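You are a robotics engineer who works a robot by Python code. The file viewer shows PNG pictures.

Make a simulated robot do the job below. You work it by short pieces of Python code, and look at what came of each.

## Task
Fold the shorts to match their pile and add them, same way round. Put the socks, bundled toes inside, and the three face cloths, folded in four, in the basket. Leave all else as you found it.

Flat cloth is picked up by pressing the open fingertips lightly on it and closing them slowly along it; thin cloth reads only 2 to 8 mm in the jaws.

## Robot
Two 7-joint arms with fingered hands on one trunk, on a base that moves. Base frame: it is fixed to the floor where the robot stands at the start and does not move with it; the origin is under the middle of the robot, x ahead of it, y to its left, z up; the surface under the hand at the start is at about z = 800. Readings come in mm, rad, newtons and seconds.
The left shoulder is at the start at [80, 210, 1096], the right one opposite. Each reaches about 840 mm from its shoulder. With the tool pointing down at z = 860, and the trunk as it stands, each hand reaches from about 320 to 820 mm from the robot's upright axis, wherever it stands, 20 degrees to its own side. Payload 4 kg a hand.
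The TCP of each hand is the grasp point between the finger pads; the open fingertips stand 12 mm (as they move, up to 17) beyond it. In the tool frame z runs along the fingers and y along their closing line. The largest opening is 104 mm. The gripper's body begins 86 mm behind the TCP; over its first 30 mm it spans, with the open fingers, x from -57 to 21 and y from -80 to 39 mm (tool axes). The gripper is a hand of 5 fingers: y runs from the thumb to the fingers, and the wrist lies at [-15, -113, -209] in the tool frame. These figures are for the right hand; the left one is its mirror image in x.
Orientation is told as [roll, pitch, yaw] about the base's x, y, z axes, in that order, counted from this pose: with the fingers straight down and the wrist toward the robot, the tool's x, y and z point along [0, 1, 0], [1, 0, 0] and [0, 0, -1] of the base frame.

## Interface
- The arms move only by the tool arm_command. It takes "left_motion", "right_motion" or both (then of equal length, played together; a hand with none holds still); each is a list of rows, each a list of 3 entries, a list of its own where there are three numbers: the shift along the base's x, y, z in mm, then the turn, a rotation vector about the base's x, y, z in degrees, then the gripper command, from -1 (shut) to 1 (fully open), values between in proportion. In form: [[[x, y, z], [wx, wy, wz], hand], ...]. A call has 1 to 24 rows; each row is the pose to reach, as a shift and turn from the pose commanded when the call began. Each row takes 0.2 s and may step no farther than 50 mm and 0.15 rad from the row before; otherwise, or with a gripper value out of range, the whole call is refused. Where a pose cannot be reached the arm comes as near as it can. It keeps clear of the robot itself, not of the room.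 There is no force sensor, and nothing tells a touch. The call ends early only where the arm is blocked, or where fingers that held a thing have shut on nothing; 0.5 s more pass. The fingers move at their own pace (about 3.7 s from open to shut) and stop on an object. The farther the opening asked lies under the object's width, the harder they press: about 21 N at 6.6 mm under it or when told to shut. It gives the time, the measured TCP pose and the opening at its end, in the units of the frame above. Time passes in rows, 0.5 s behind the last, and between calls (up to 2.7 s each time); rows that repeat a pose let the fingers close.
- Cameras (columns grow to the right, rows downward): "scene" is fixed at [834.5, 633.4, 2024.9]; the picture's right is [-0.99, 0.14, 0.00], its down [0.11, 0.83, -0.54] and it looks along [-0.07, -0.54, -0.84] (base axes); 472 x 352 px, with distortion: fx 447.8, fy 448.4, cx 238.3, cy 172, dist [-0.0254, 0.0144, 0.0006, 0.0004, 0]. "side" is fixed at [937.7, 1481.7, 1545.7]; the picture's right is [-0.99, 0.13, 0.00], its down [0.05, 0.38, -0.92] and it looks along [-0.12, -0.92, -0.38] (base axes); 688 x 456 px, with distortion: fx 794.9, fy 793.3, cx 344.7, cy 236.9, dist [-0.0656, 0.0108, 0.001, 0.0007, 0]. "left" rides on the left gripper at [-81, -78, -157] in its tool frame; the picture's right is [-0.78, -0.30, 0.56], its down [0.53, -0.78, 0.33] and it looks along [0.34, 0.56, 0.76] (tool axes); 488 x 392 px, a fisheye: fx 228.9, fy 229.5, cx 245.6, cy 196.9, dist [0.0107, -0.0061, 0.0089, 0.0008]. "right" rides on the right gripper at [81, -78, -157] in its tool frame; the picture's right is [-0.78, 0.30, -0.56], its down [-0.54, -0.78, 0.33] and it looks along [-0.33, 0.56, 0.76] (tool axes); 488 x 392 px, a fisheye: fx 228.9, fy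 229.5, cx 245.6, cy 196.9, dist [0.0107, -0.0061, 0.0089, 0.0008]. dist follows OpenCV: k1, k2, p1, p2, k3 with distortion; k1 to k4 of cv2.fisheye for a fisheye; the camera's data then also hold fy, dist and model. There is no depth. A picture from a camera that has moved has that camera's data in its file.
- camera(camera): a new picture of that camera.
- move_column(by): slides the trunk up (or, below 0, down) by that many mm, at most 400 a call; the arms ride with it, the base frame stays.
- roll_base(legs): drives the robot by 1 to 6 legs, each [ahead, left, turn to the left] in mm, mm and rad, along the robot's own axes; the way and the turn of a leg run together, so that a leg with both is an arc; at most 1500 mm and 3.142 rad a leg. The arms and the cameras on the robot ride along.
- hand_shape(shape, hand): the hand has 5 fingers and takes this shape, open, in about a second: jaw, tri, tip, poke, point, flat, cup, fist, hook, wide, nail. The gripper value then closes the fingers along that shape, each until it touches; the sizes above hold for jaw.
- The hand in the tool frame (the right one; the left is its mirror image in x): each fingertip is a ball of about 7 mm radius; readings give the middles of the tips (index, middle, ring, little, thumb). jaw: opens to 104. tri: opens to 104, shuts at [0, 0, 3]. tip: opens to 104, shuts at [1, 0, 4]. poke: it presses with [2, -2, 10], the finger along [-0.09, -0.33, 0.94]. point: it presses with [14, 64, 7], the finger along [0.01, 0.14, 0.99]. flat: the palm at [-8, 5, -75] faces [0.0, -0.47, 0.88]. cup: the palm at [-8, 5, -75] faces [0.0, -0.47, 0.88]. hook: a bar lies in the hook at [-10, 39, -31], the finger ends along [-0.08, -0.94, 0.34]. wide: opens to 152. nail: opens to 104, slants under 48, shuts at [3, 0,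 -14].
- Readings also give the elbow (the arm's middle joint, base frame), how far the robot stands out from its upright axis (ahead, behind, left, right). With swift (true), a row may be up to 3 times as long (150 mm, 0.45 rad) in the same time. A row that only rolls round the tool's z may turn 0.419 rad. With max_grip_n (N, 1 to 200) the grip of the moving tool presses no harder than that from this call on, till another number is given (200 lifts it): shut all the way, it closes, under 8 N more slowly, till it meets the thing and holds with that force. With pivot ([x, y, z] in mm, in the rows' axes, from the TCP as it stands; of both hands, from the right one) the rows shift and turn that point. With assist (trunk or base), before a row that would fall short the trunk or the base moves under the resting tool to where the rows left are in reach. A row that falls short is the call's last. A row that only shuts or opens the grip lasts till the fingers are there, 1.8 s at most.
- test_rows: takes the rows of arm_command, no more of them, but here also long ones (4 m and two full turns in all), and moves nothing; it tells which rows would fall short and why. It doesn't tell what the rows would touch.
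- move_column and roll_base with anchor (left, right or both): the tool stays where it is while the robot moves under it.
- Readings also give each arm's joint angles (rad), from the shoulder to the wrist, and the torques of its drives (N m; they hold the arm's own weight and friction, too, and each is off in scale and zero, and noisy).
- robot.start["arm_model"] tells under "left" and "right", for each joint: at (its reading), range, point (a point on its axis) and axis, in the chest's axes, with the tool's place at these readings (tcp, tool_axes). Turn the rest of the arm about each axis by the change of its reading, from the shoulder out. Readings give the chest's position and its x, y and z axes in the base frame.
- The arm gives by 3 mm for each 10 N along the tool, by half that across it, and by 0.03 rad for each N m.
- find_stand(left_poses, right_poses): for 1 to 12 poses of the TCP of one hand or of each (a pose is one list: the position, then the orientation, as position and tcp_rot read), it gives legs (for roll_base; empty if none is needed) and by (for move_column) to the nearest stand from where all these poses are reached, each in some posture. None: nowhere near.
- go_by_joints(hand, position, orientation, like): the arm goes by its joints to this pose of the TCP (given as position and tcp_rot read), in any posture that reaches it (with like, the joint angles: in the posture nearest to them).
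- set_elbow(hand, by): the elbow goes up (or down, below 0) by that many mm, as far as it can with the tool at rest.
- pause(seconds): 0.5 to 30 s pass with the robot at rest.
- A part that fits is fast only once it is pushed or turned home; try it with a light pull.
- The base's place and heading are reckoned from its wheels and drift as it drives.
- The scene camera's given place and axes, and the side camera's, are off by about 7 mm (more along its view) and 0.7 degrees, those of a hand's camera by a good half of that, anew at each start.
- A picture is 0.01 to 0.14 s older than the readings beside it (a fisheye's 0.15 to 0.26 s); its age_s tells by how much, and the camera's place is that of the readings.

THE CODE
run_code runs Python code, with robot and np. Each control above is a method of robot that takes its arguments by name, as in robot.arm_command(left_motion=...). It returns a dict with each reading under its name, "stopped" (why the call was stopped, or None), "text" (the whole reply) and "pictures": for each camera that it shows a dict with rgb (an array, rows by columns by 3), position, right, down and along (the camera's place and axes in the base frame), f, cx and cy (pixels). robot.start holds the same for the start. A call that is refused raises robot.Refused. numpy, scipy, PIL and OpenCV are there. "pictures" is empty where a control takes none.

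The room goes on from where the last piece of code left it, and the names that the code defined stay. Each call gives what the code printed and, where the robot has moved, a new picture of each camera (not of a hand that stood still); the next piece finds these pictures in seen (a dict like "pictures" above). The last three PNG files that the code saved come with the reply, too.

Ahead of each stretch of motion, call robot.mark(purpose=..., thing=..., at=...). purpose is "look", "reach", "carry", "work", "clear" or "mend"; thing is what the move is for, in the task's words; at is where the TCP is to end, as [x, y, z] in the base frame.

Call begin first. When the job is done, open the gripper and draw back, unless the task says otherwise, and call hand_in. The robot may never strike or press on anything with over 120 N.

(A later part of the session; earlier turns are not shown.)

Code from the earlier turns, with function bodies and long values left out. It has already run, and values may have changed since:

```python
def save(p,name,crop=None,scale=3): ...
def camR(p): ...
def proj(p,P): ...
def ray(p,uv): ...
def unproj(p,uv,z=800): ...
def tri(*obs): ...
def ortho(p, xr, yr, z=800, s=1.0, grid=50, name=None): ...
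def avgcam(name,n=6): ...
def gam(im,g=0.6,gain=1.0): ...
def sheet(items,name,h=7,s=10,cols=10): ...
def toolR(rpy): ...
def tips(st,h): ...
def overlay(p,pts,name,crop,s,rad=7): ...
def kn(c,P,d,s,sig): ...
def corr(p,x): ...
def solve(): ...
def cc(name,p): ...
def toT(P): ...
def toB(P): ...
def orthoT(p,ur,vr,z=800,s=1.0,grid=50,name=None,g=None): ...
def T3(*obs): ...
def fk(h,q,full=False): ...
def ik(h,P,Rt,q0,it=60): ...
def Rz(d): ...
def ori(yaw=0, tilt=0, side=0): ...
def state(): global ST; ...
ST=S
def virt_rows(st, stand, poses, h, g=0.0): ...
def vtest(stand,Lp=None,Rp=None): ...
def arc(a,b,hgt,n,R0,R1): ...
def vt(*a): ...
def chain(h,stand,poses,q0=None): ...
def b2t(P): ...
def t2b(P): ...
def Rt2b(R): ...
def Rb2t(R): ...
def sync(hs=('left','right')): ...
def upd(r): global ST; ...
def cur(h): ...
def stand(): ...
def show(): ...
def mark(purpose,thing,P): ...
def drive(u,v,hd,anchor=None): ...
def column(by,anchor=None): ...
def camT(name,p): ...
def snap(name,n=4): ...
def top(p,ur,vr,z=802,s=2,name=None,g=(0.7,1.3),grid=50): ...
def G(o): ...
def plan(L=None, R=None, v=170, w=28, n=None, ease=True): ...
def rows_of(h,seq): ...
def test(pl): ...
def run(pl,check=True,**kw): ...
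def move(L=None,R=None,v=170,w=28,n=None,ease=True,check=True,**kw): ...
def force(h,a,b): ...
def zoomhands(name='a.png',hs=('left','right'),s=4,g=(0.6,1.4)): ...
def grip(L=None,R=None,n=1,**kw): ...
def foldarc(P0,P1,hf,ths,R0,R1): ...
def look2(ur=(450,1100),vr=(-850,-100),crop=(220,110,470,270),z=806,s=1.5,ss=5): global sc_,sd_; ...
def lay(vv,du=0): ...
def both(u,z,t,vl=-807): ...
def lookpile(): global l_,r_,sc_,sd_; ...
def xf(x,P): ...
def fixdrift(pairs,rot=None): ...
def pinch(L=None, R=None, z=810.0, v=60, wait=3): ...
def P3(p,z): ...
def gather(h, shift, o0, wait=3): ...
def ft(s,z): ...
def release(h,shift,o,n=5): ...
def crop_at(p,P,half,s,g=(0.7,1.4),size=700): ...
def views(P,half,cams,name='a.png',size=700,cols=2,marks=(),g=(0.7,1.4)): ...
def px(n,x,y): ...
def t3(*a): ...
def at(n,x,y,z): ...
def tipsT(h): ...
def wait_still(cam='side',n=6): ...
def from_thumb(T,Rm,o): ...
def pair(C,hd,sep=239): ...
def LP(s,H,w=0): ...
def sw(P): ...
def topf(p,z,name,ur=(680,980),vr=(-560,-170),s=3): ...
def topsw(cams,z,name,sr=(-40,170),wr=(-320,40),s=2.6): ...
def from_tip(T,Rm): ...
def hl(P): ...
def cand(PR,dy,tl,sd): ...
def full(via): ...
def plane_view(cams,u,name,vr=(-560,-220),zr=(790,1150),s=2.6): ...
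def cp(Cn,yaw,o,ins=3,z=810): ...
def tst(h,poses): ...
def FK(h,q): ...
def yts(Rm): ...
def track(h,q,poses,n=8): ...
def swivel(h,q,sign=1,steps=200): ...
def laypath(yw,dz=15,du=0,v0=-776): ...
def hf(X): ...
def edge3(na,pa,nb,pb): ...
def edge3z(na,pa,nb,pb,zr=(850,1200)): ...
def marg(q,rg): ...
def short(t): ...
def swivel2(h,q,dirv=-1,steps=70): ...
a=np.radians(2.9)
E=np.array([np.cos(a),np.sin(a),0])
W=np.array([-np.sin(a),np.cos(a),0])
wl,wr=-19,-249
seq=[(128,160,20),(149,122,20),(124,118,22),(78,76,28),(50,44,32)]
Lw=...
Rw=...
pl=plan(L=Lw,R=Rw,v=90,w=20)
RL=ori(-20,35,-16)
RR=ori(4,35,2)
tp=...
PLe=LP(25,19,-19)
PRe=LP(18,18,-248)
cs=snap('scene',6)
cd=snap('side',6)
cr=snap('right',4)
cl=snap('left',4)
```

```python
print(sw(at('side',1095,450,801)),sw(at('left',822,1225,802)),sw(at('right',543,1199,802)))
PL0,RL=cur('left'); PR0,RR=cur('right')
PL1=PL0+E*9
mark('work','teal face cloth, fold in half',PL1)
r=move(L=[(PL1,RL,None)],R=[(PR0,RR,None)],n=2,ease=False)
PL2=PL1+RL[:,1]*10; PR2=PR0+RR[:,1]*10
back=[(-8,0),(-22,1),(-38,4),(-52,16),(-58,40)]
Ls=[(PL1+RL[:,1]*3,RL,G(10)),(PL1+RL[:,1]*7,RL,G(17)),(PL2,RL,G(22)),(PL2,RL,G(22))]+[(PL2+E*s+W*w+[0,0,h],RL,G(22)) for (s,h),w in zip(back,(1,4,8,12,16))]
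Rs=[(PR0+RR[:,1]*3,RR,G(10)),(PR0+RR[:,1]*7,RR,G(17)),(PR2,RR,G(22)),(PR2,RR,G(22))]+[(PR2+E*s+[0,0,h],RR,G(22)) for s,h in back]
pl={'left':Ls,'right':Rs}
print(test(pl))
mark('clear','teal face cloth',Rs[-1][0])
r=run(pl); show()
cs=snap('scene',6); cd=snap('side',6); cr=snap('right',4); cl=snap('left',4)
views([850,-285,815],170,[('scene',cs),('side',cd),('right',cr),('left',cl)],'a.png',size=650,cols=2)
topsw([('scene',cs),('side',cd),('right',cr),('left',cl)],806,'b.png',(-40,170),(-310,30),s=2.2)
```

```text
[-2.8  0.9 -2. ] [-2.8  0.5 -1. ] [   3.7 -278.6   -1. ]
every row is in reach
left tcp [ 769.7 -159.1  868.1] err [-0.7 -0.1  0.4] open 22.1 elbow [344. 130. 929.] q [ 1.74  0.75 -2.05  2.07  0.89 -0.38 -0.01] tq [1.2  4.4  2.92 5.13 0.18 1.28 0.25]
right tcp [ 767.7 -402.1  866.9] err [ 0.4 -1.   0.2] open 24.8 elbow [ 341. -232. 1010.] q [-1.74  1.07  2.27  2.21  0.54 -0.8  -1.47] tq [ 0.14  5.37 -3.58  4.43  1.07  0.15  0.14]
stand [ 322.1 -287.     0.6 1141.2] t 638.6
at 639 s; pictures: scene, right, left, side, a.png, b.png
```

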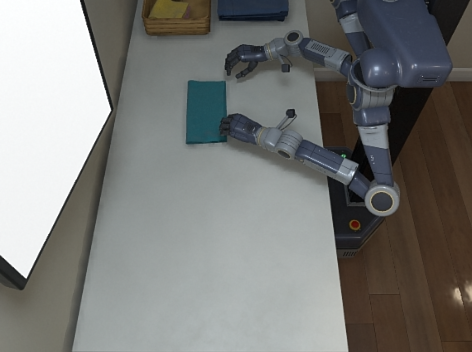

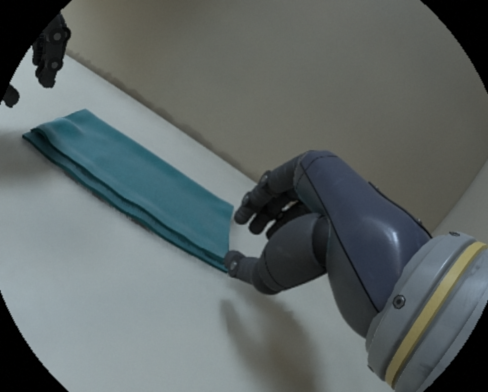

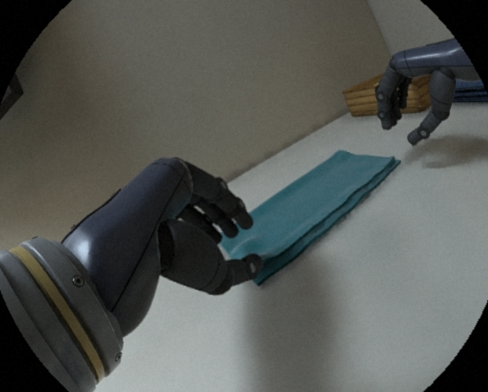

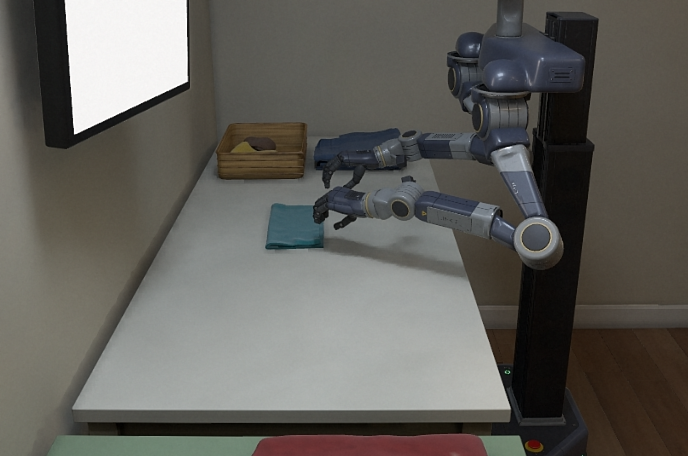

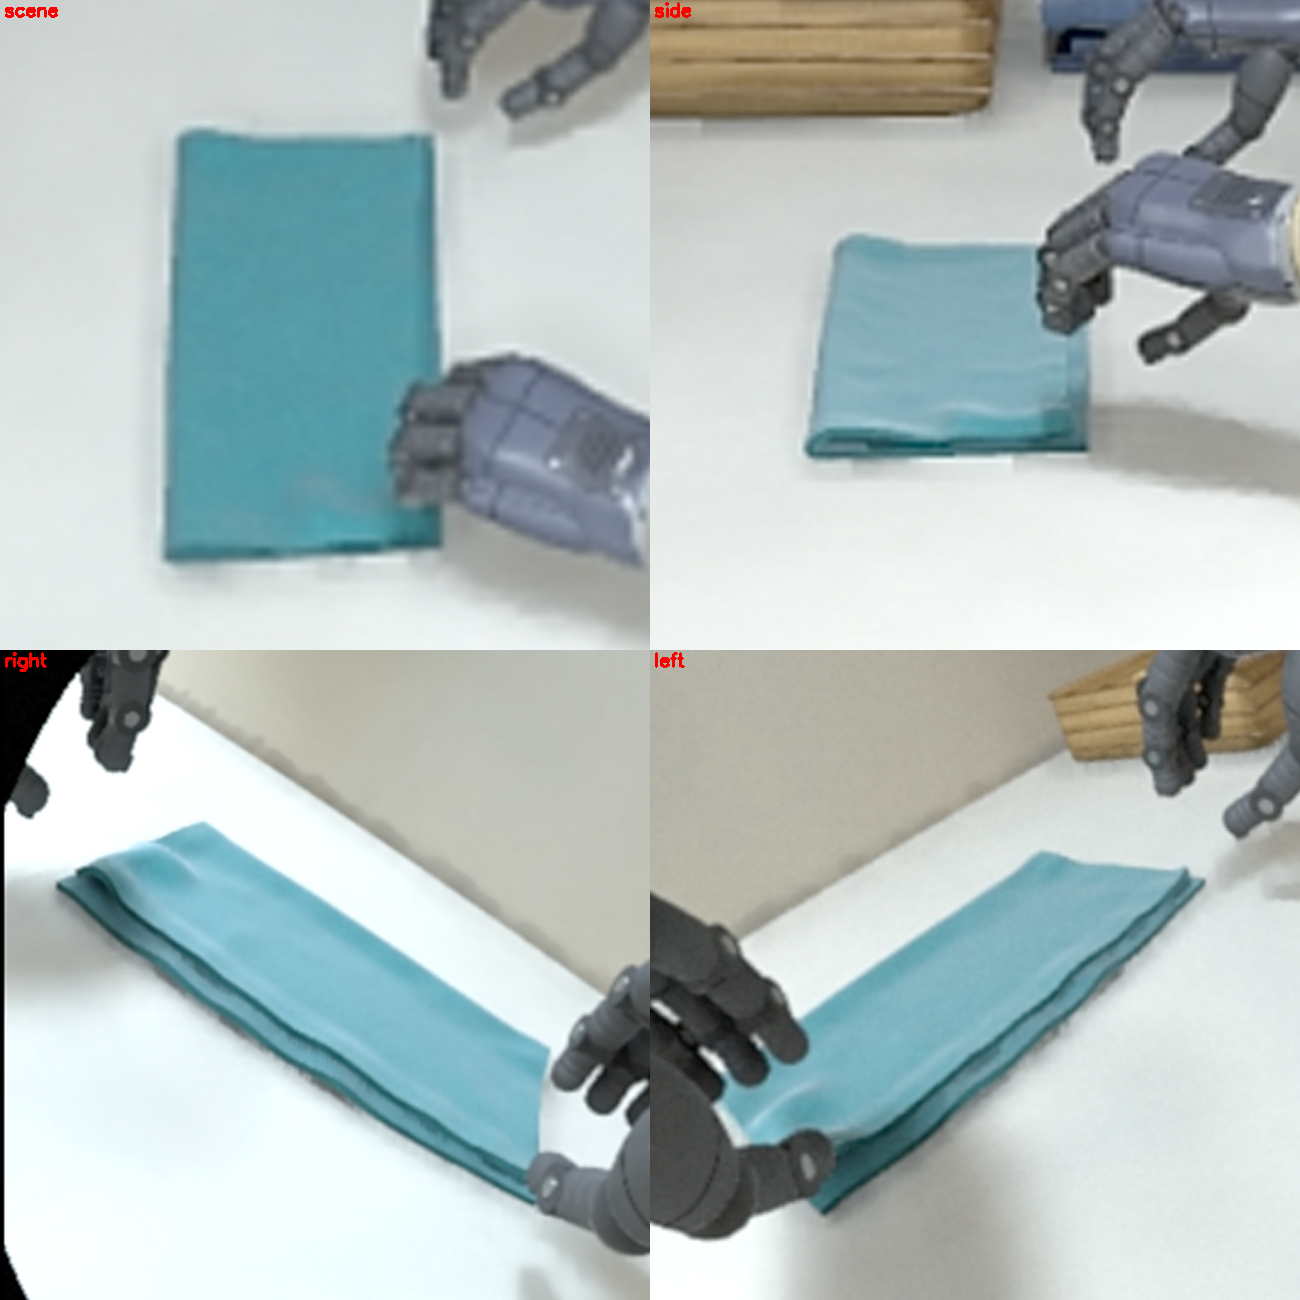

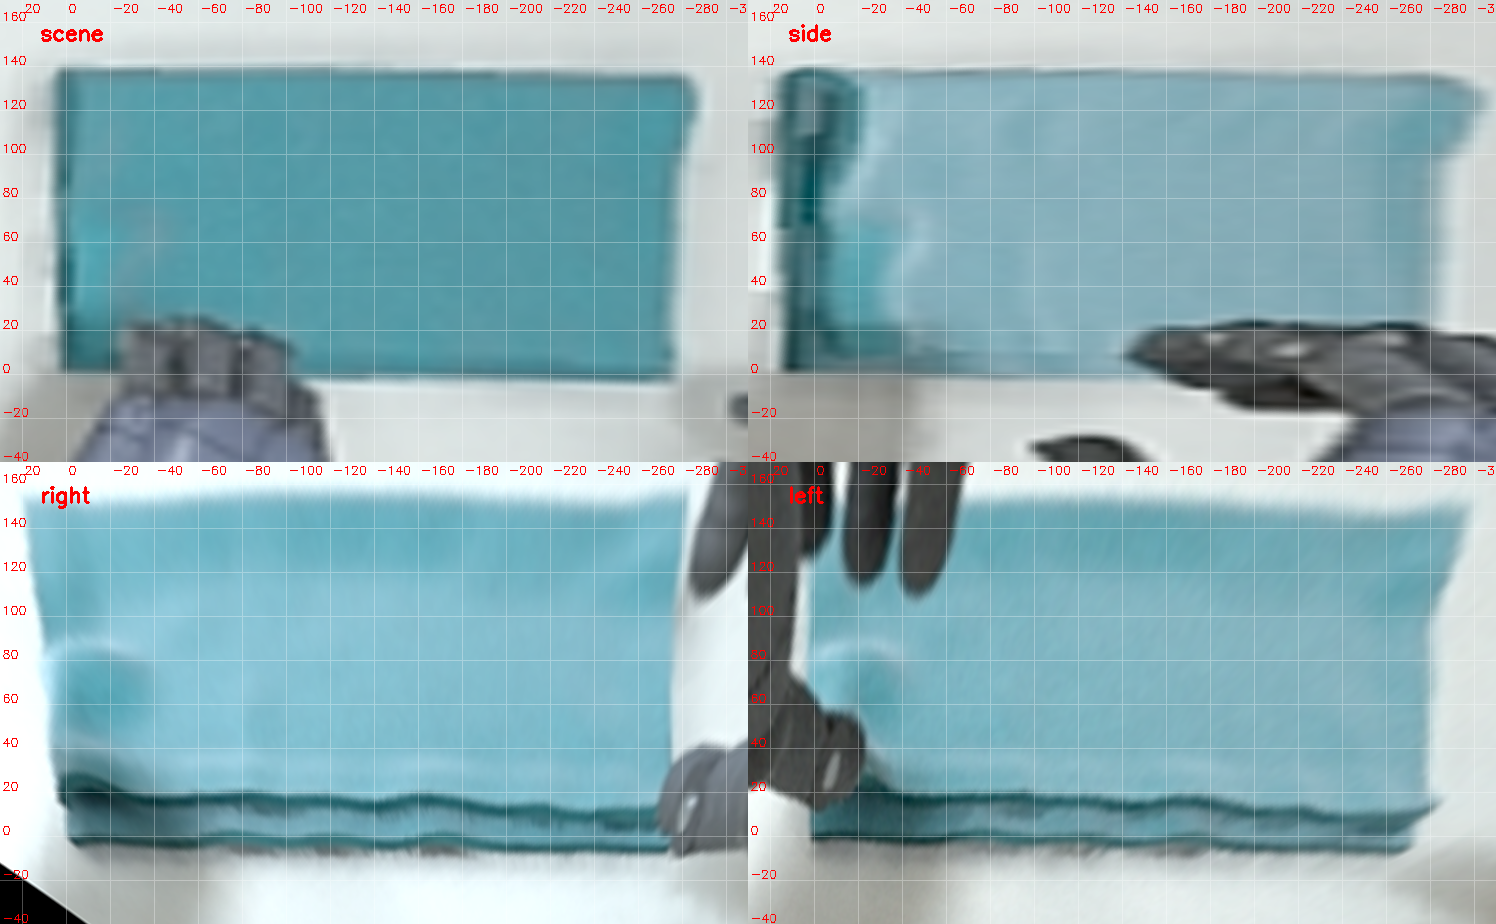

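```python
C=LP(62,0,-135)
path=[(np.array([810,-350,905.]),ori(45,18,0)),(np.r_[C[:2],860],ori(92,1,0)),(np.r_[C[:2],815],ori(92,1,0)),(np.array([860,-284,955.]),ori(86,1,0)),(np.array([888,-400,1015.]),ori(58,0,0)),(np.array([903,-540,1025.]),ori(30,0,0)),(np.array([925,-680,1035.]),ori(6,0,0)),(np.array([960,-766,1035.]),ori(-8,0,0)),(np.array([955,-768,975.]),ori(-8,-13,0)),(np.array([975,-770,950.]),ori(-8,-14,0)),(np.array([1010,-775,930.]),ori(-8,-10,0)),(np.array([1040,-780,895.]),ori(-8,-2,0)),(np.array([1058,-783,872.]),ori(-8,6,0))]
for nm,q in (('now',np.array(ST['right_joint angles'])),('out',np.array([1.03,1.54,-1.55,2.34,0.48,-1.6,1.54]))):
    print(nm)
    for (qq,e),p in zip(track('right',q,path),path): print('  ',p[0].round(),qq.round(2),round(e,2),FK('right',qq)[2][3].round())
print(tst('right',path))
```

```text
now
   [ 810. -350.  905.] [-1.04  0.99  1.47  1.94 -0.07 -1.73 -1.33] 0.01 [ 509. -269.  983.]
   [ 855. -284.  860.] [-0.67  1.09  1.04  1.11 -0.22 -1.89 -1.66] 0.01 [ 594. -318. 1003.]
   [ 855. -284.  815.] [-0.66  1.02  1.07  1.06 -0.19 -1.8  -1.7 ] 0.04 [ 587. -325.  986.]
   [ 860. -284.  955.] [-0.72  1.34  1.14  1.18 -0.48 -1.98 -1.59] 0.0 [ 606. -288. 1074.]
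   [ 888. -400. 1015.] [-0.57  1.47  1.13  1.33 -0.65 -1.96 -1.41] 0.3 [ 640. -317. 1111.]
   [ 903. -540. 1025.] [-0.35  1.49  1.13  1.38 -0.73 -1.85 -1.26] 0.34 [ 674. -373. 1119.]
   [ 925. -680. 1035.] [-0.06  1.55  1.14  1.19 -0.79 -1.66 -1.03] 0.34 [ 699. -455. 1136.]
   [ 960. -766. 1035.] [ 0.16  1.59  1.14  0.85 -0.83 -1.45 -0.77] 0.26 [ 700. -523. 1149.]
   [ 955. -768.  975.] [ 0.28  1.56  1.12  0.55 -0.93 -1.45 -0.62] 0.3 [ 695. -557. 1139.]
   [ 975. -770.  950.] [ 0.37  1.56  1.11  0.32 -0.94 -1.35 -0.51] 0.24 [ 688. -584. 1140.]
   [1010. -775.  930.] [ 0.47  1.58  1.11  0.06 -0.93 -1.16 -0.41] 3.26 [ 678. -613. 1144.]
   [1040. -780.  895.] [ 0.47  1.5   1.14  0.06 -0.87 -0.96 -0.47] 3.96 [ 676. -612. 1121.]
   [1058. -783.  872.] [ 0.48  1.43  1.18  0.07 -0.8  -0.78 -0.56] 0.07 [ 674. -612. 1102.]
out
   [ 810. -350.  905.] [ 0.89  1.64 -1.92  1.94  0.83 -0.35  0.81] 0.11 [ 576. -738. 1180.]
   [ 855. -284.  860.] [ 0.12  1.88 -2.53  1.11  0.12  0.8   1.54] 0.02 [ 679. -538. 1258.]
   [ 855. -284.  815.] [ 0.11  1.76 -2.54  1.06  0.1   0.75  1.49] 0.05 [ 689. -536. 1225.]
   [ 860. -284.  955.] [ 0.14  2.12 -2.52  1.19  0.16  0.85  1.72] 0.35 [ 645. -539. 1321.]
   [ 888. -400. 1015.] [ 0.62  2.13 -2.05  1.33 -0.45  0.79  2.39] 0.32 [ 594. -653. 1319.]
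   [ 903. -540. 1025.] [ 0.93  2.13 -1.96  1.38 -0.71  0.74  2.78] 0.23 [ 537. -705. 1318.]
   [ 925. -680. 1035.] [ 1.01  2.13 -2.07  1.19 -0.75  0.76  2.95] 0.35 [ 520. -715. 1318.]
   [ 960. -766. 1035.] [ 0.88  2.06 -2.29  0.85 -0.63  0.81  2.97] 0.32 [ 556. -701. 1305.]
   [ 955. -768.  975.] [ 0.72  1.88 -2.36  0.56 -0.65  1.06  2.92] 0.37 [ 604. -690. 1256.]
   [ 975. -770.  950.] [ 0.62  1.75 -2.37  0.32 -0.65  1.13  2.86] 0.26 [ 632. -675. 1218.]
   [1010. -775.  930.] [ 0.52  1.61 -2.34  0.06 -0.64  1.12  2.78] 3.17 [ 654. -655. 1178.]
   [1040. -780.  895.] [ 0.53  1.53 -2.3   0.06 -0.61  0.91  2.73] 3.88 [ 655. -656. 1153.]
   [1058. -783.  872.] [ 0.54  1.47 -2.24  0.07 -0.57  0.73  2.64] 0.06 [ 652. -659. 1132.]
every row is in reach
at 639 s; pictures: scene, side
```

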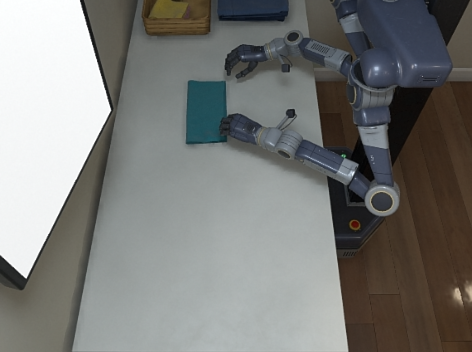

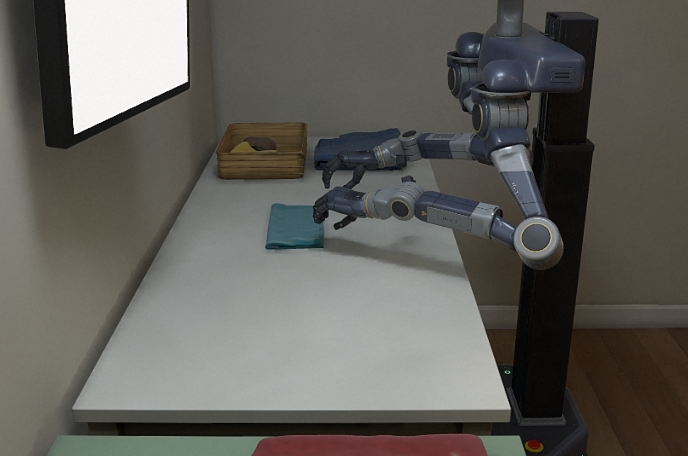

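```python
for n,x,y,z in [('scene',165,558,803),('scene',440,546,803),('scene',432,138,806),('scene',182,133,812)]:
    print(sw(at(n,x,y,z)))
C=LP(62,0,-136); Rg=ori(92.9,0.8,0)
pl=plan(R=[((805,-358,905),ori(42,20,0),55),((845,-298,885),ori(80,5,0),76),(np.r_[C[:2],840],Rg,78)],
        L=[((735,-120,910),ori(-16,34,-10),50),((700,-70,950),ori(-12,32,-4),85),((690,-50,965),ori(-10,30,0),104)],v=150,w=32)
print(len(pl['right']),test(pl))
mark('reach','teal face cloth, middle of the strip',np.r_[C[:2],815])
r=run(pl); show()
cs=snap('scene',6); cd=snap('side',6); cr=snap('right',4)
topsw([('scene',cs),('right',cr)],808,'b.png',(-40,170),(-310,30),s=2.2)
print([sw(p) for p in tipsT('right')])
```

```text
[138.6  -0.2   0. ]
[ 2.  -0.6  0. ]
[  -2.8 -273.2    3. ]
[ 132.6 -278.3    9. ]
16 left hand would fall short: row 14, 15, 16 (row 14: the arm would meet the robot's body; short by 8.0 mm and 0.035 rad; the last pose is in reach with the trunk moved by 50.0 mm; with assist the robot looks for a place from which the rows are in reach)
NOT RUN: left hand would fall short: row 14, 15, 16 (row 14: the arm would meet the robot's body; short by 8.0 mm and 0.035 rad; the last pose is in reach with the trunk moved by 50.0 mm; with assist the robot looks for a place from which the rows are in reach)
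Traceback (most recent call last):
  File "code253", line 9, in <module>
    r=run(pl); show()
  File "code13", line 41, in run
    if 'every row is in reach' not in t: print('NOT RUN:',t); raise RuntimeError('reach')
                                                              ^^^^^^^^^^^^^^^^^^^^^^^^^^^
RuntimeError: reach
at 639 s; pictures: scene, side
```

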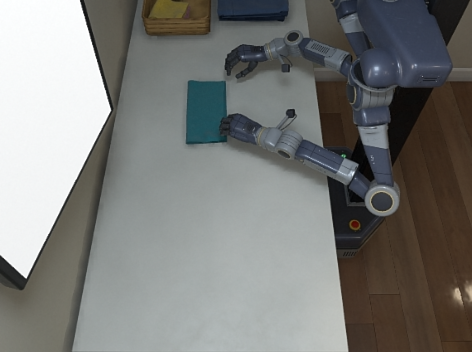

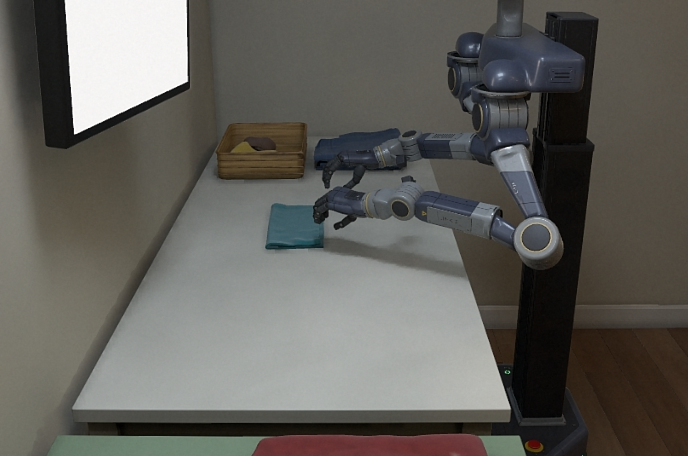

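```python
C=LP(62,0,-138); Rg=ori(92.9,0.8,0)
pl=plan(R=[((805,-358,905),ori(42,20,0),55),((845,-298,885),ori(80,5,0),76),(np.r_[C[:2],840],Rg,78)],
        L=[((758,-105,915),ori(-14,32,-10),50),((745,-30,955),ori(-5,28,-4),85),((740,0,968),ori(0,26,0),104)],v=150,w=32)
print(len(pl['right']),test(pl))
mark('reach','teal face cloth, middle of the strip',np.r_[C[:2],815])
r=run(pl); show()
cs=snap('scene',6); cd=snap('side',6); cr=snap('right',4)
topsw([('scene',cs),('right',cr)],808,'b.png',(-40,170),(-310,30),s=2.2)
print([sw(p) for p in tipsT('right')])
```

```text
16 every row is in reach
left tcp [739.9   0.3 967.9] err [-0.1  0.3 -0.1] open 103.0 elbow [316. 172. 993.] q [ 1.81  1.05 -1.59  2.42  0.61 -0.99  0.61] tq [ 1.01  6.44  3.07  2.17 -0.72  0.87  0.31]
right tcp [ 855.9 -287.7  839.3] err [ 0.5 -1.  -0.7] open 74.6 elbow [ 593. -326.  979.] q [-0.65  1.04  1.01  1.11 -0.17 -1.88 -1.67] tq [-0.04 13.02 -2.67  3.96  1.03  0.09  0.06]
stand [ 322.1 -287.     0.6 1140.8] t 642.3
[array([ 56.2, -94.2,  33.3]), array([ 73.5, -93.3,  32.4]), array([ 90.5, -93.4,  35.5]), array([105.2, -91.9,  50.7]), array([  62.4, -186. ,   33.4])]
at 642 s; pictures: scene, right, left, side, b.png
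```

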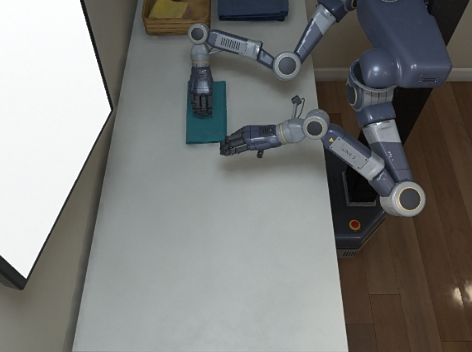

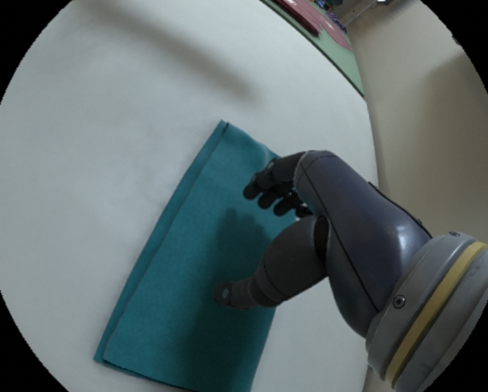

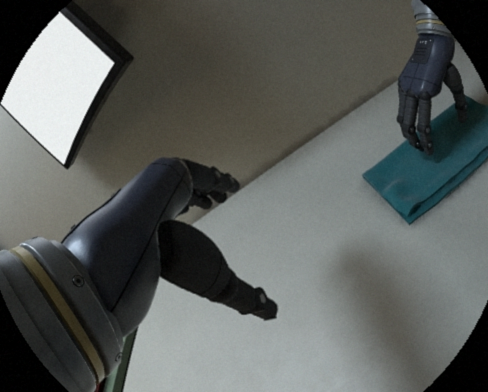

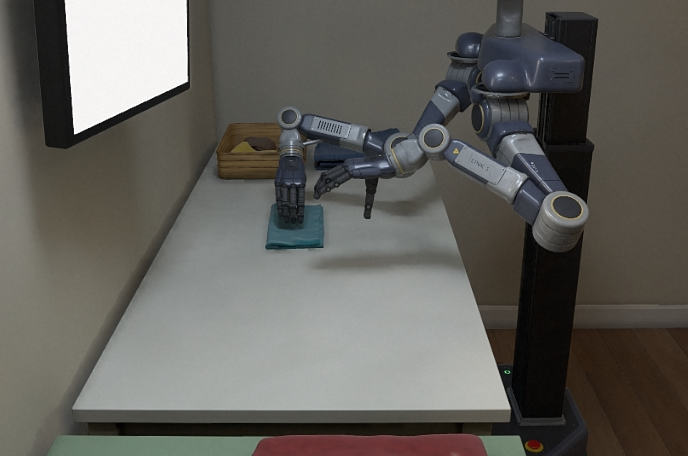

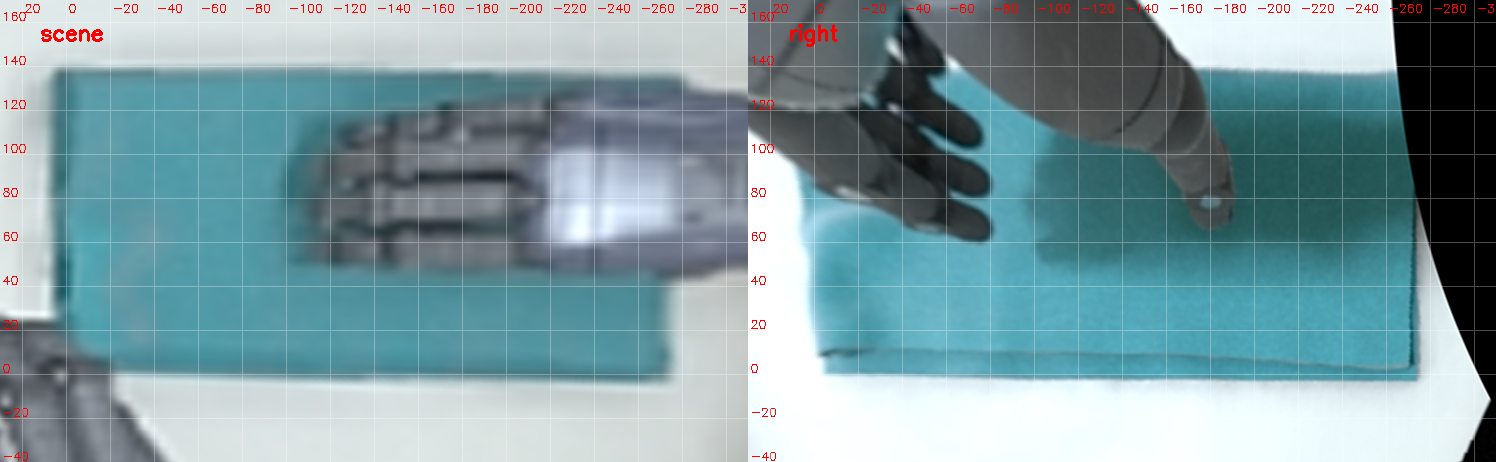

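```python
s0=ST
C=LP(61,0,-136.5)
r=move(R=[(np.r_[C[:2],814.2],Rg,78)],v=45); show()
print('force',force('right',s0,ST).round(1)); print([sw(p) for p in tipsT('right')])
```

```text
left tcp [739.6   0.1 967.9] err [-0.4  0.1 -0.1] open 103.0 elbow [315. 172. 993.] q [ 1.81  1.05 -1.6   2.42  0.61 -0.98  0.61] tq [ 1.02  6.13  3.11  1.95 -0.7   0.89  0.33]
right tcp [ 854.7 -286.   816.4] err [ 0.4 -0.7  2.2] open 74.9 elbow [ 587. -327.  973.] q [-0.66  1.01  1.04  1.09 -0.16 -1.83 -1.69] tq [ 0.36 10.97 -2.37  2.62  0.55  0.22  0.05]
stand [ 322.1 -287.     0.6 1141.8] t 643.5
force [-0.8 -0.1  5. ]
[array([ 55.2, -92.4,  10.5]), array([ 72.5, -91.5,   9.7]), array([ 89.5, -91.7,  12.8]), array([104.2, -90.2,  28.1]), array([  60.6, -184. ,   10.4])]
at 643 s; pictures: scene, right, side
```

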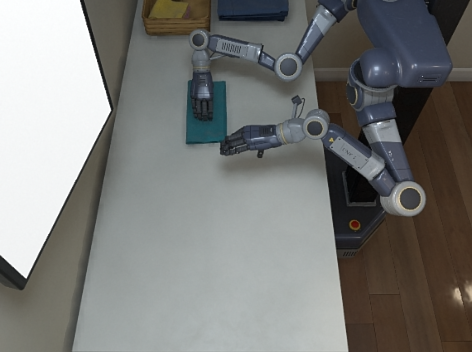

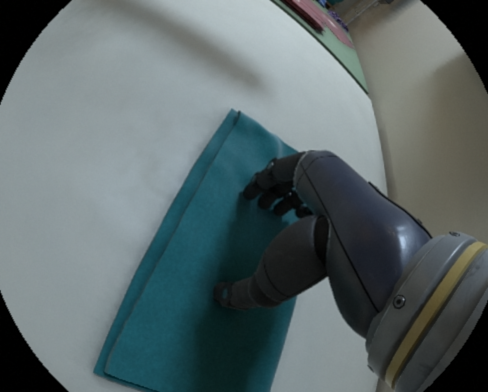

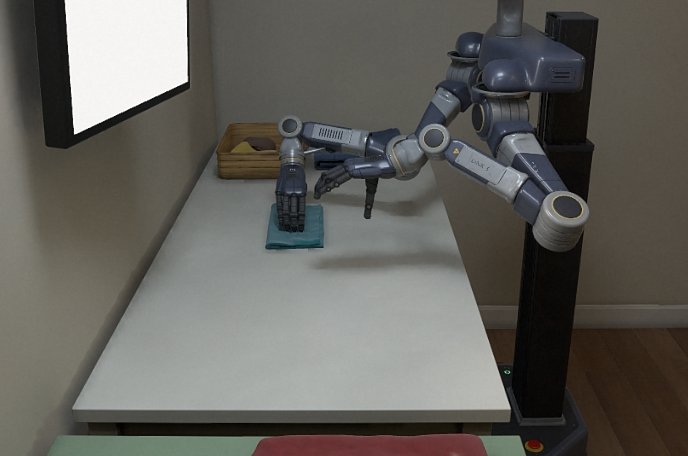

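```python
mark('work','teal face cloth, fold in four',cur('right')[0])
r=run({'right':gather('right',(0,0,0),76,wait=3)},check=False,max_grip_n=12); show()
cs=snap('scene',6); cd=snap('side',6); cr=snap('right',4); cl=snap('left',4)
views(LP(65,10,-138),150,[('scene',cs),('side',cd),('right',cr),('left',cl)],'a.png',size=650,cols=2)
topsw([('scene',cs),('right',cr)],805,'b.png',(-40,170),(-310,30),s=2.2)
```

```text
left tcp [739.7   0.1 967.9] err [-0.3  0.1 -0.1] open 103.0 elbow [316. 172. 993.] q [ 1.81  1.05 -1.6   2.42  0.61 -0.99  0.61] tq [ 1.45  6.37  3.08  2.35 -0.61  0.94  0.31]
right tcp [ 854.7 -284.9  816.3] err [0.4 0.3 2.1] open 19.5 elbow [ 587. -327.  973.] q [-0.66  1.01  1.04  1.08 -0.16 -1.82 -1.7 ] tq [ 1.21 11.12 -2.76  2.94  0.26  0.25  0.05]
stand [ 322.1 -287.     0.6 1141.7] t 648.9
at 649 s; pictures: scene, right, side, a.png, b.png
```

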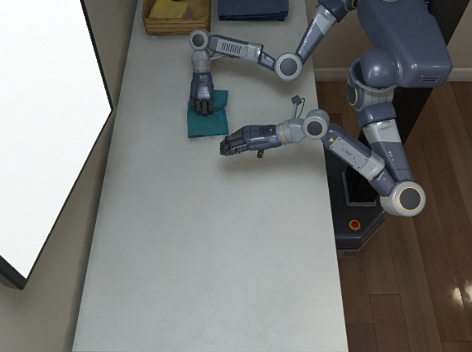

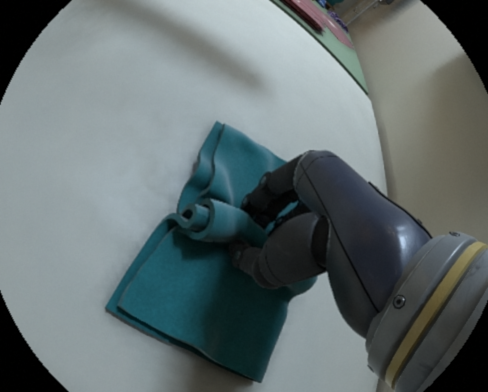

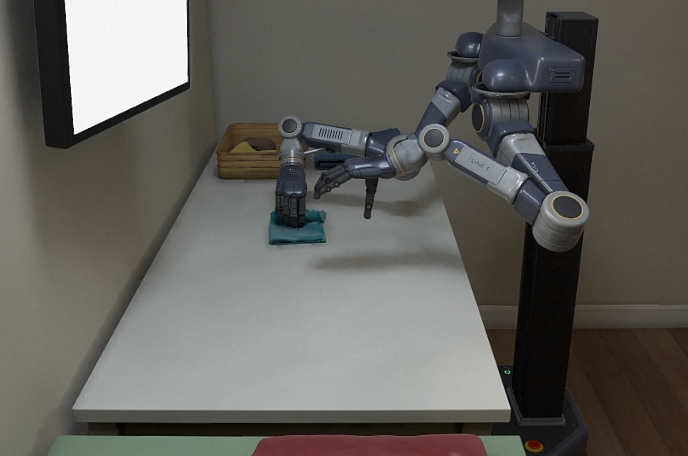

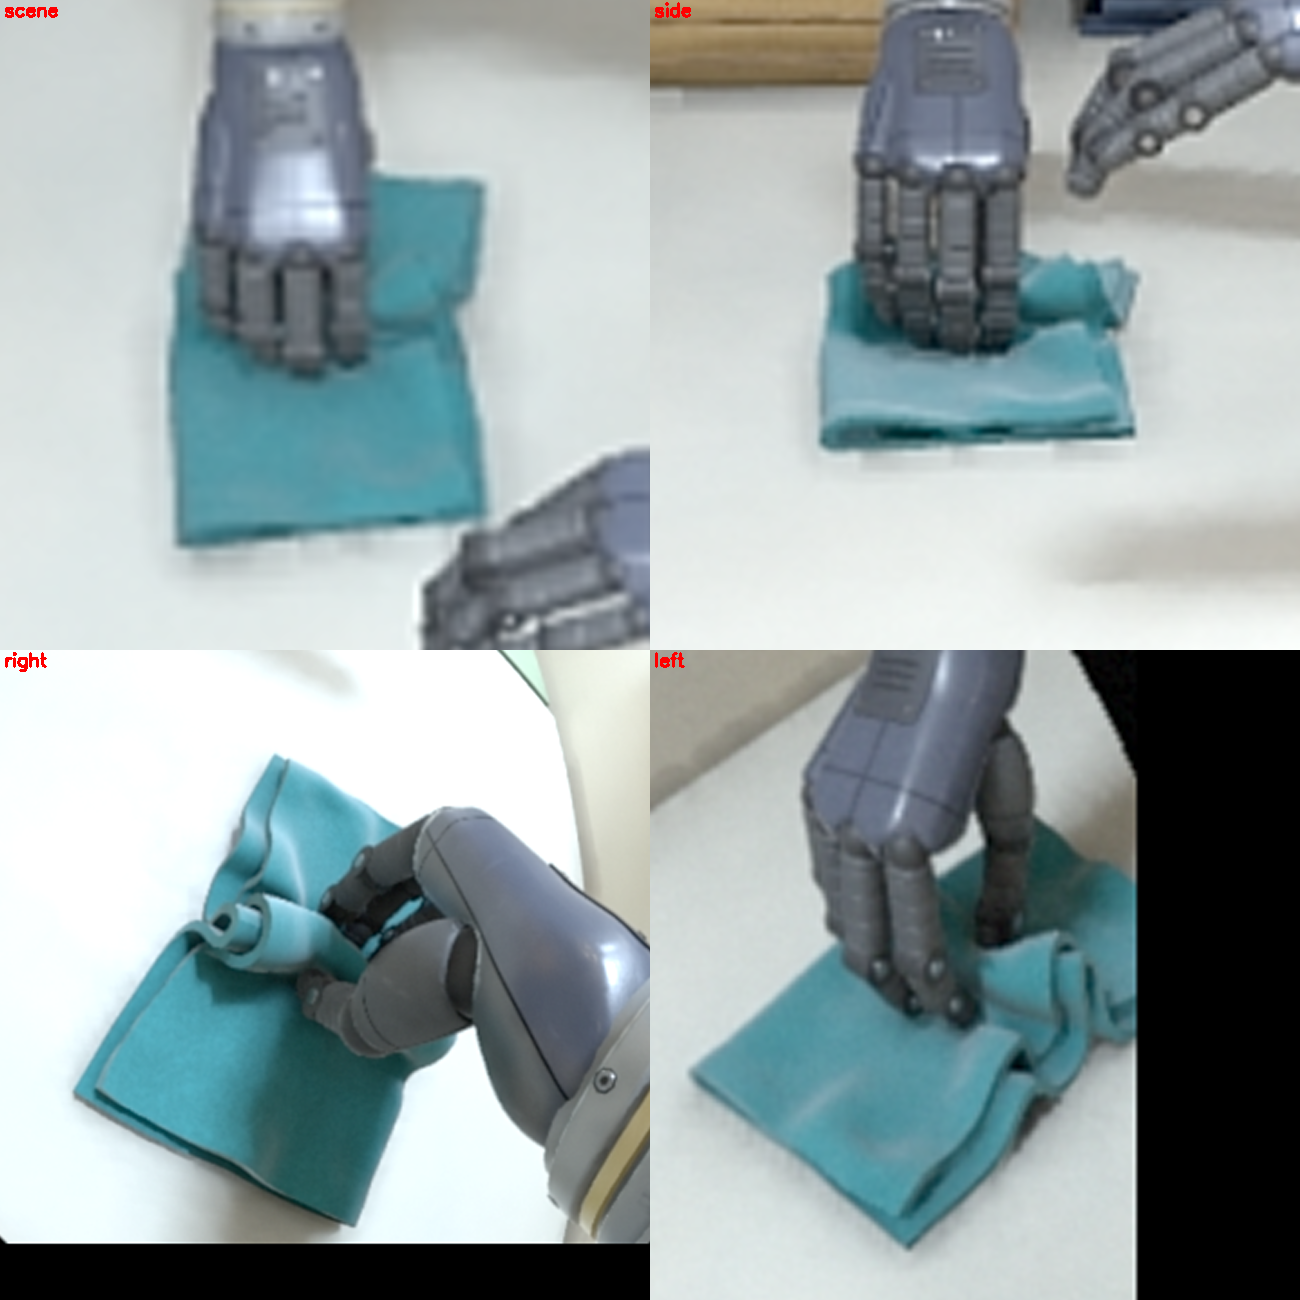

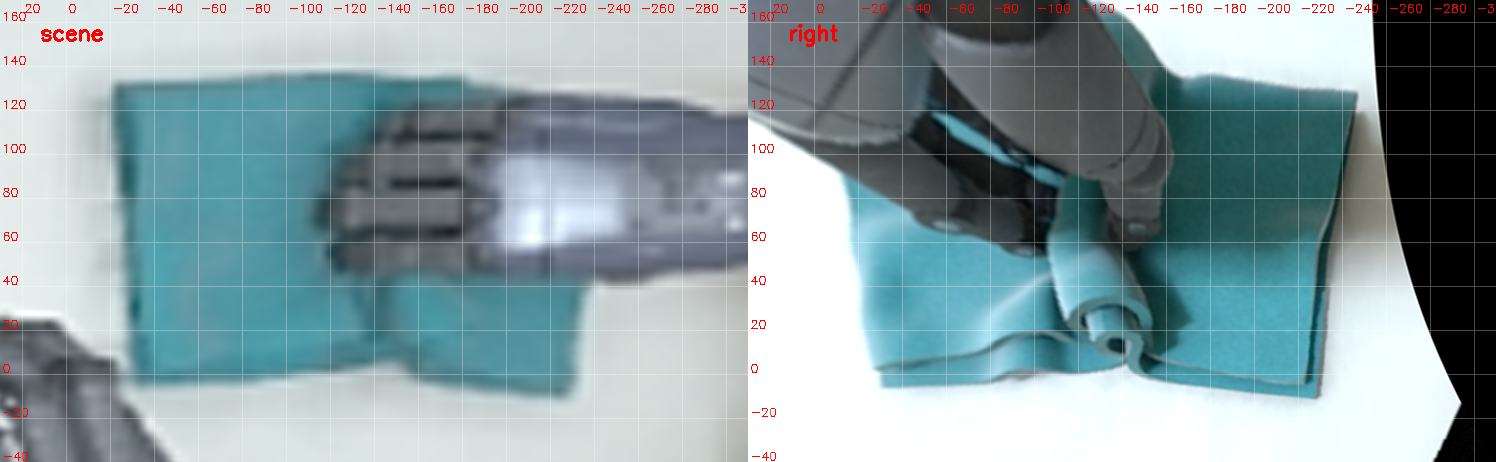

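```python
P,Rm=cur('right')
mark('carry','teal face cloth, folded in four',(865,-286,950))
r=move(R=[(P+[0,0,25],Rm,None),(P+[2,0,70],Rm,None),((862,-286,950),ori(86,1,0),None)],v=80); show()
cs=snap('scene',6); cd=snap('side',6); cr=snap('right',4); cl=snap('left',4)
views([865,-286,890],130,[('scene',cs),('side',cd),('right',cr),('left',cl)],'a.png',size=650,cols=2)
```

```text
left tcp [740.1   0.1 967.7] err [ 0.1  0.1 -0.3] open 103.0 elbow [315. 172. 993.] q [ 1.81  1.05 -1.6   2.42  0.61 -0.99  0.61] tq [ 1.43  6.66  3.36  2.2  -0.62  0.88  0.33]
right tcp [ 862.3 -286.4  949.9] err [ 0.3 -0.4 -0.1] open 19.1 elbow [ 612. -305. 1038.] q [-0.67  1.26  1.    1.2  -0.31 -2.02 -1.52] tq [-0.05 14.67 -3.93  2.82  0.93  0.07  0.13]
stand [ 322.1 -287.     0.6 1141.4] t 651.4
at 654 s; pictures: scene, right, side, a.png
```

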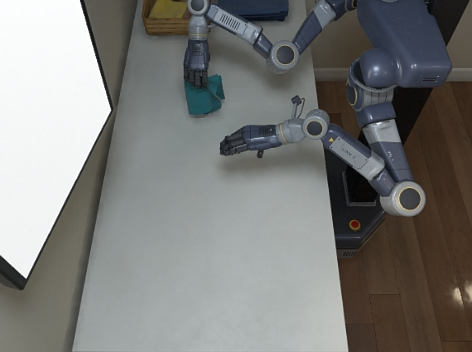

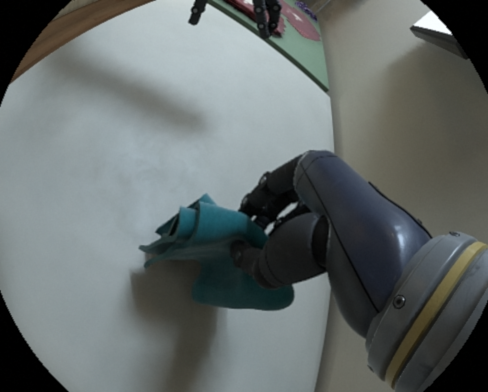

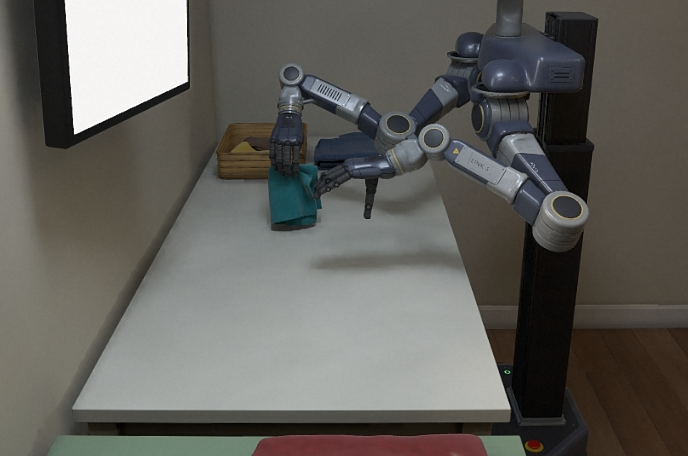

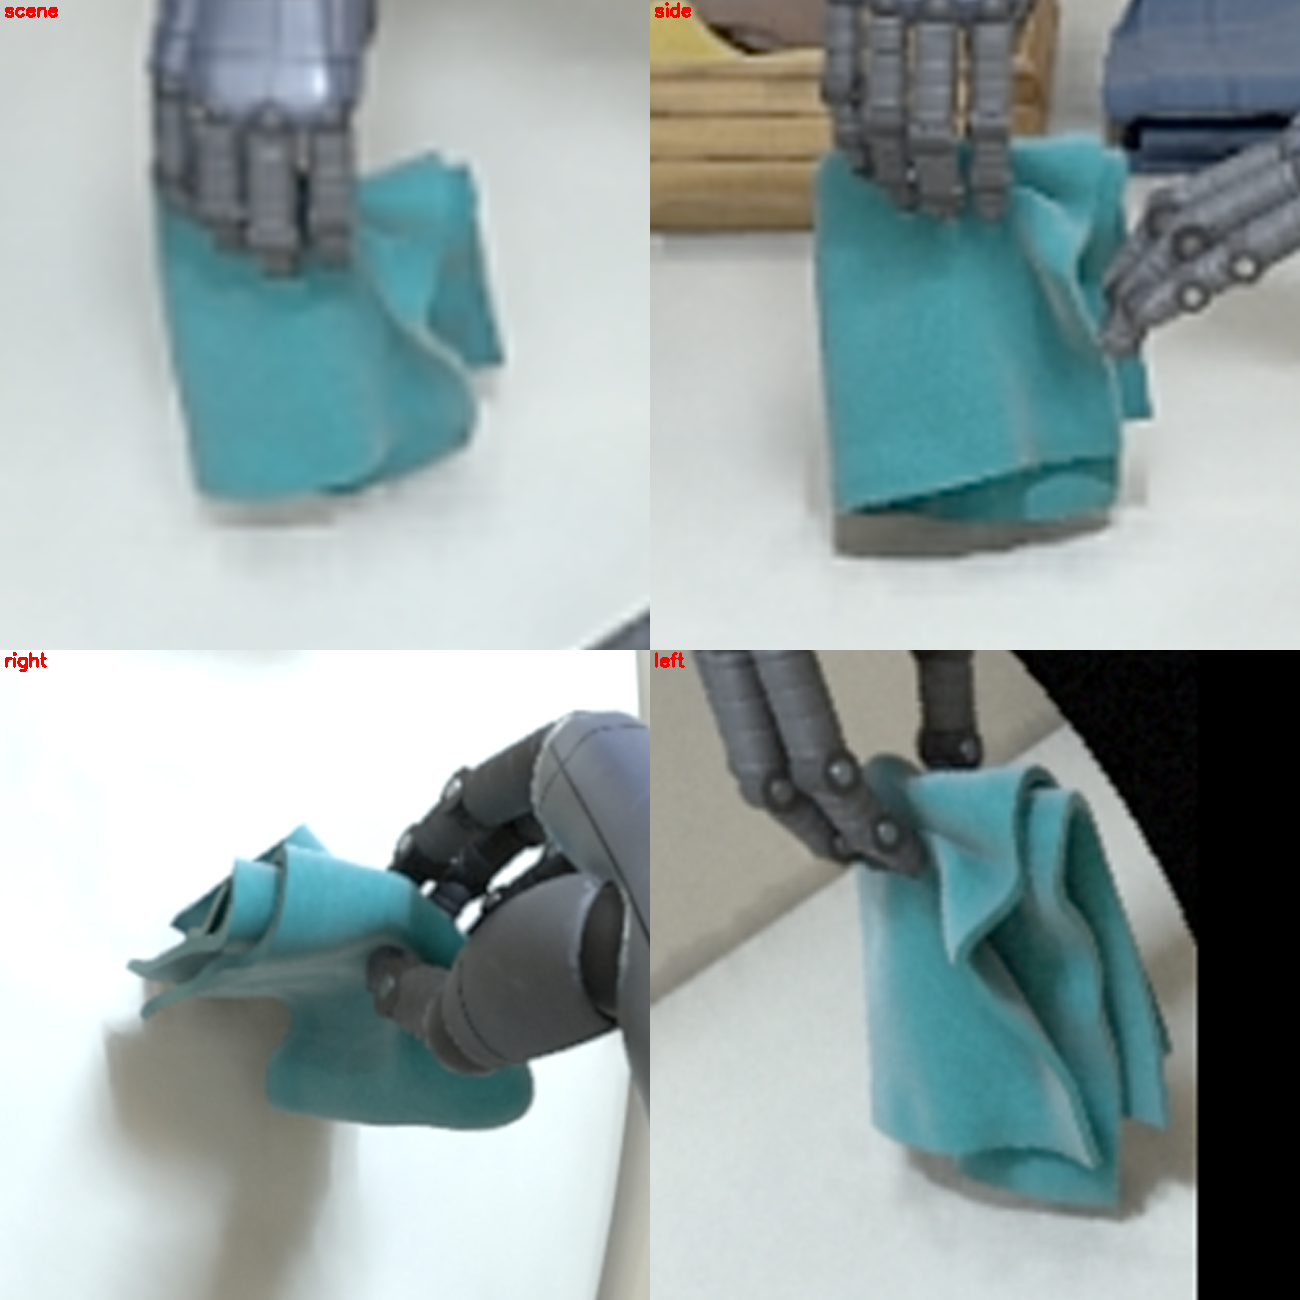

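```python
P,Rm=cur('right')
for nm,a in [('f outer',[('side',1118,457),('left',1097,1165),('scene',472,437)]),('f inner',[('side',1117,505),('left',1117,1205)]),('f crease',[('side',838,512),('left',875,1125),('scene',200,495)]),('t inner',[('side',1152,417),('left',1166,1128),('right',130,965),('scene',504,365)]),('t outer',[('left',1170,1050),('right',147,1018)]),('ridge open',[('side',1115,150),('left',1075,793),('right',235,862)])]:
    X,e=t3(*a); print(nm,X,e,(Rm.T@(X-P)).round())
for z in (830,860,900,940): print(z,[(Rm.T@(at('right',x,y,z)-P)).round().tolist() for x,y in [(270,1095),(500,1130),(533,1085),(290,1010)]])
views([1000,-820,840],190,[('scene',cs),('side',cd)],'a.png',size=750,cols=2)
```

```text
f outer [ 808.6 -276.3  837.3] [0.2, 1.9, 1.9] [ 54.   4. 113.]
f inner [ 810.1 -287.6  812.6] [0.6, 0.6] [ 52.  -8. 137.]
f crease [ 918.8 -253.2  822.5] [0.5, 2.3, 2.1] [-54.  34. 128.]
t inner [ 796.6 -304.9  843.9] [1.0, 1.4, 0.8, 1.0] [ 64. -25. 106.]
t outer [ 810.6 -324.9  856.8] [0.5, 0.5] [ 49. -44.  92.]
ridge open [ 804.8 -294.8  960.5] [3.6, 2.1, 2.4] [ 56. -13. -11.]
830 [[-22.0, -47.0, 119.0], [-163.0, -17.0, 120.0], [-180.0, 18.0, 120.0], [-15.0, -4.0, 120.0]]
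860 [[-11.0, -50.0, 89.0], [-136.0, -23.0, 90.0], [-152.0, 7.0, 90.0], [-5.0, -12.0, 90.0]]
900 [[4.0, -54.0, 49.0], [-101.0, -32.0, 49.0], [-114.0, -6.0, 50.0], [8.0, -23.0, 50.0]]
940 [[18.0, -59.0, 9.0], [-65.0, -41.0, 9.0], [-76.0, -20.0, 10.0], [22.0, -34.0, 9.0]]
at 654 s; pictures: a.png
```

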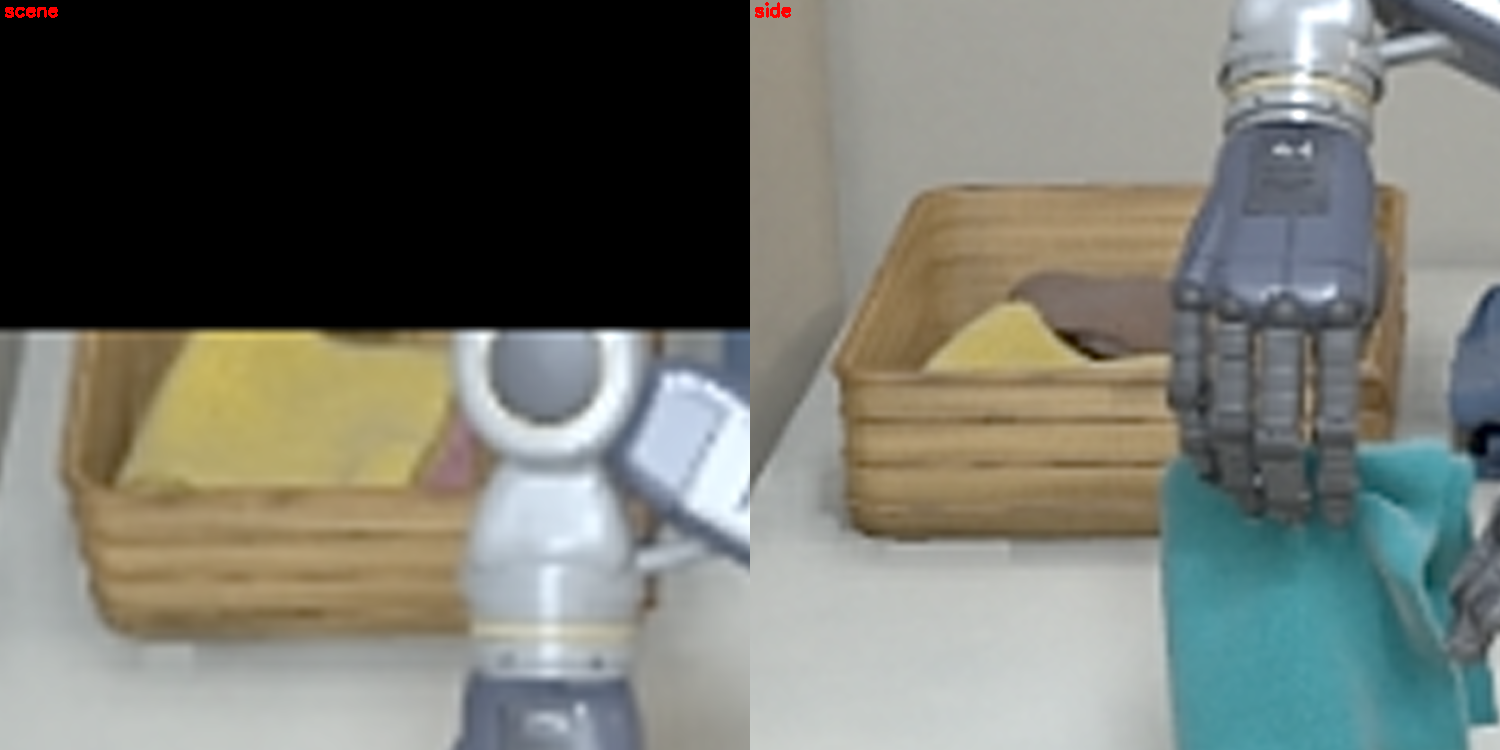

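```python
pl=plan(R=[((888,-400,1020),ori(58,2,0),None),((903,-540,1038),ori(30,2,0),None),((925,-680,1042),ori(6,1,0),None),((955,-760,1036),ori(-9,0,0),None)],v=150,w=26)
print(len(pl['right']),test(pl))
mark('carry','teal face cloth, folded in four',(1055,-783,875))
r=run(pl); show()
cs=snap('scene',6); cd=snap('side',6); cr=snap('right',6); cl=snap('left',4)
views([1000,-790,900],170,[('scene',cs),('side',cd),('right',cr),('left',cl)],'a.png',size=700,cols=2)
```

```text
20 every row is in reach
left tcp [740.1  -0.9 968. ] err [ 0.1 -0.9 -0. ] open 103.0 elbow [315. 172. 993.] q [ 1.81  1.05 -1.6   2.42  0.61 -0.98  0.61] tq [ 1.28  6.57  3.36  2.31 -0.63  0.93  0.3 ]
right tcp [ 955.6 -760.2 1036.4] err [ 0.6 -0.2  0.4] open 12.2 elbow [ 703. -514. 1130.] q [ 0.13  1.56  1.09  0.94 -0.79 -1.49 -0.77] tq [ 0.48 16.47 -4.05  1.97  0.57  0.68  0.17]
stand [ 322.1 -287.     0.6 1141.5] t 658.7
at 659 s; pictures: scene, right, side, a.png
```

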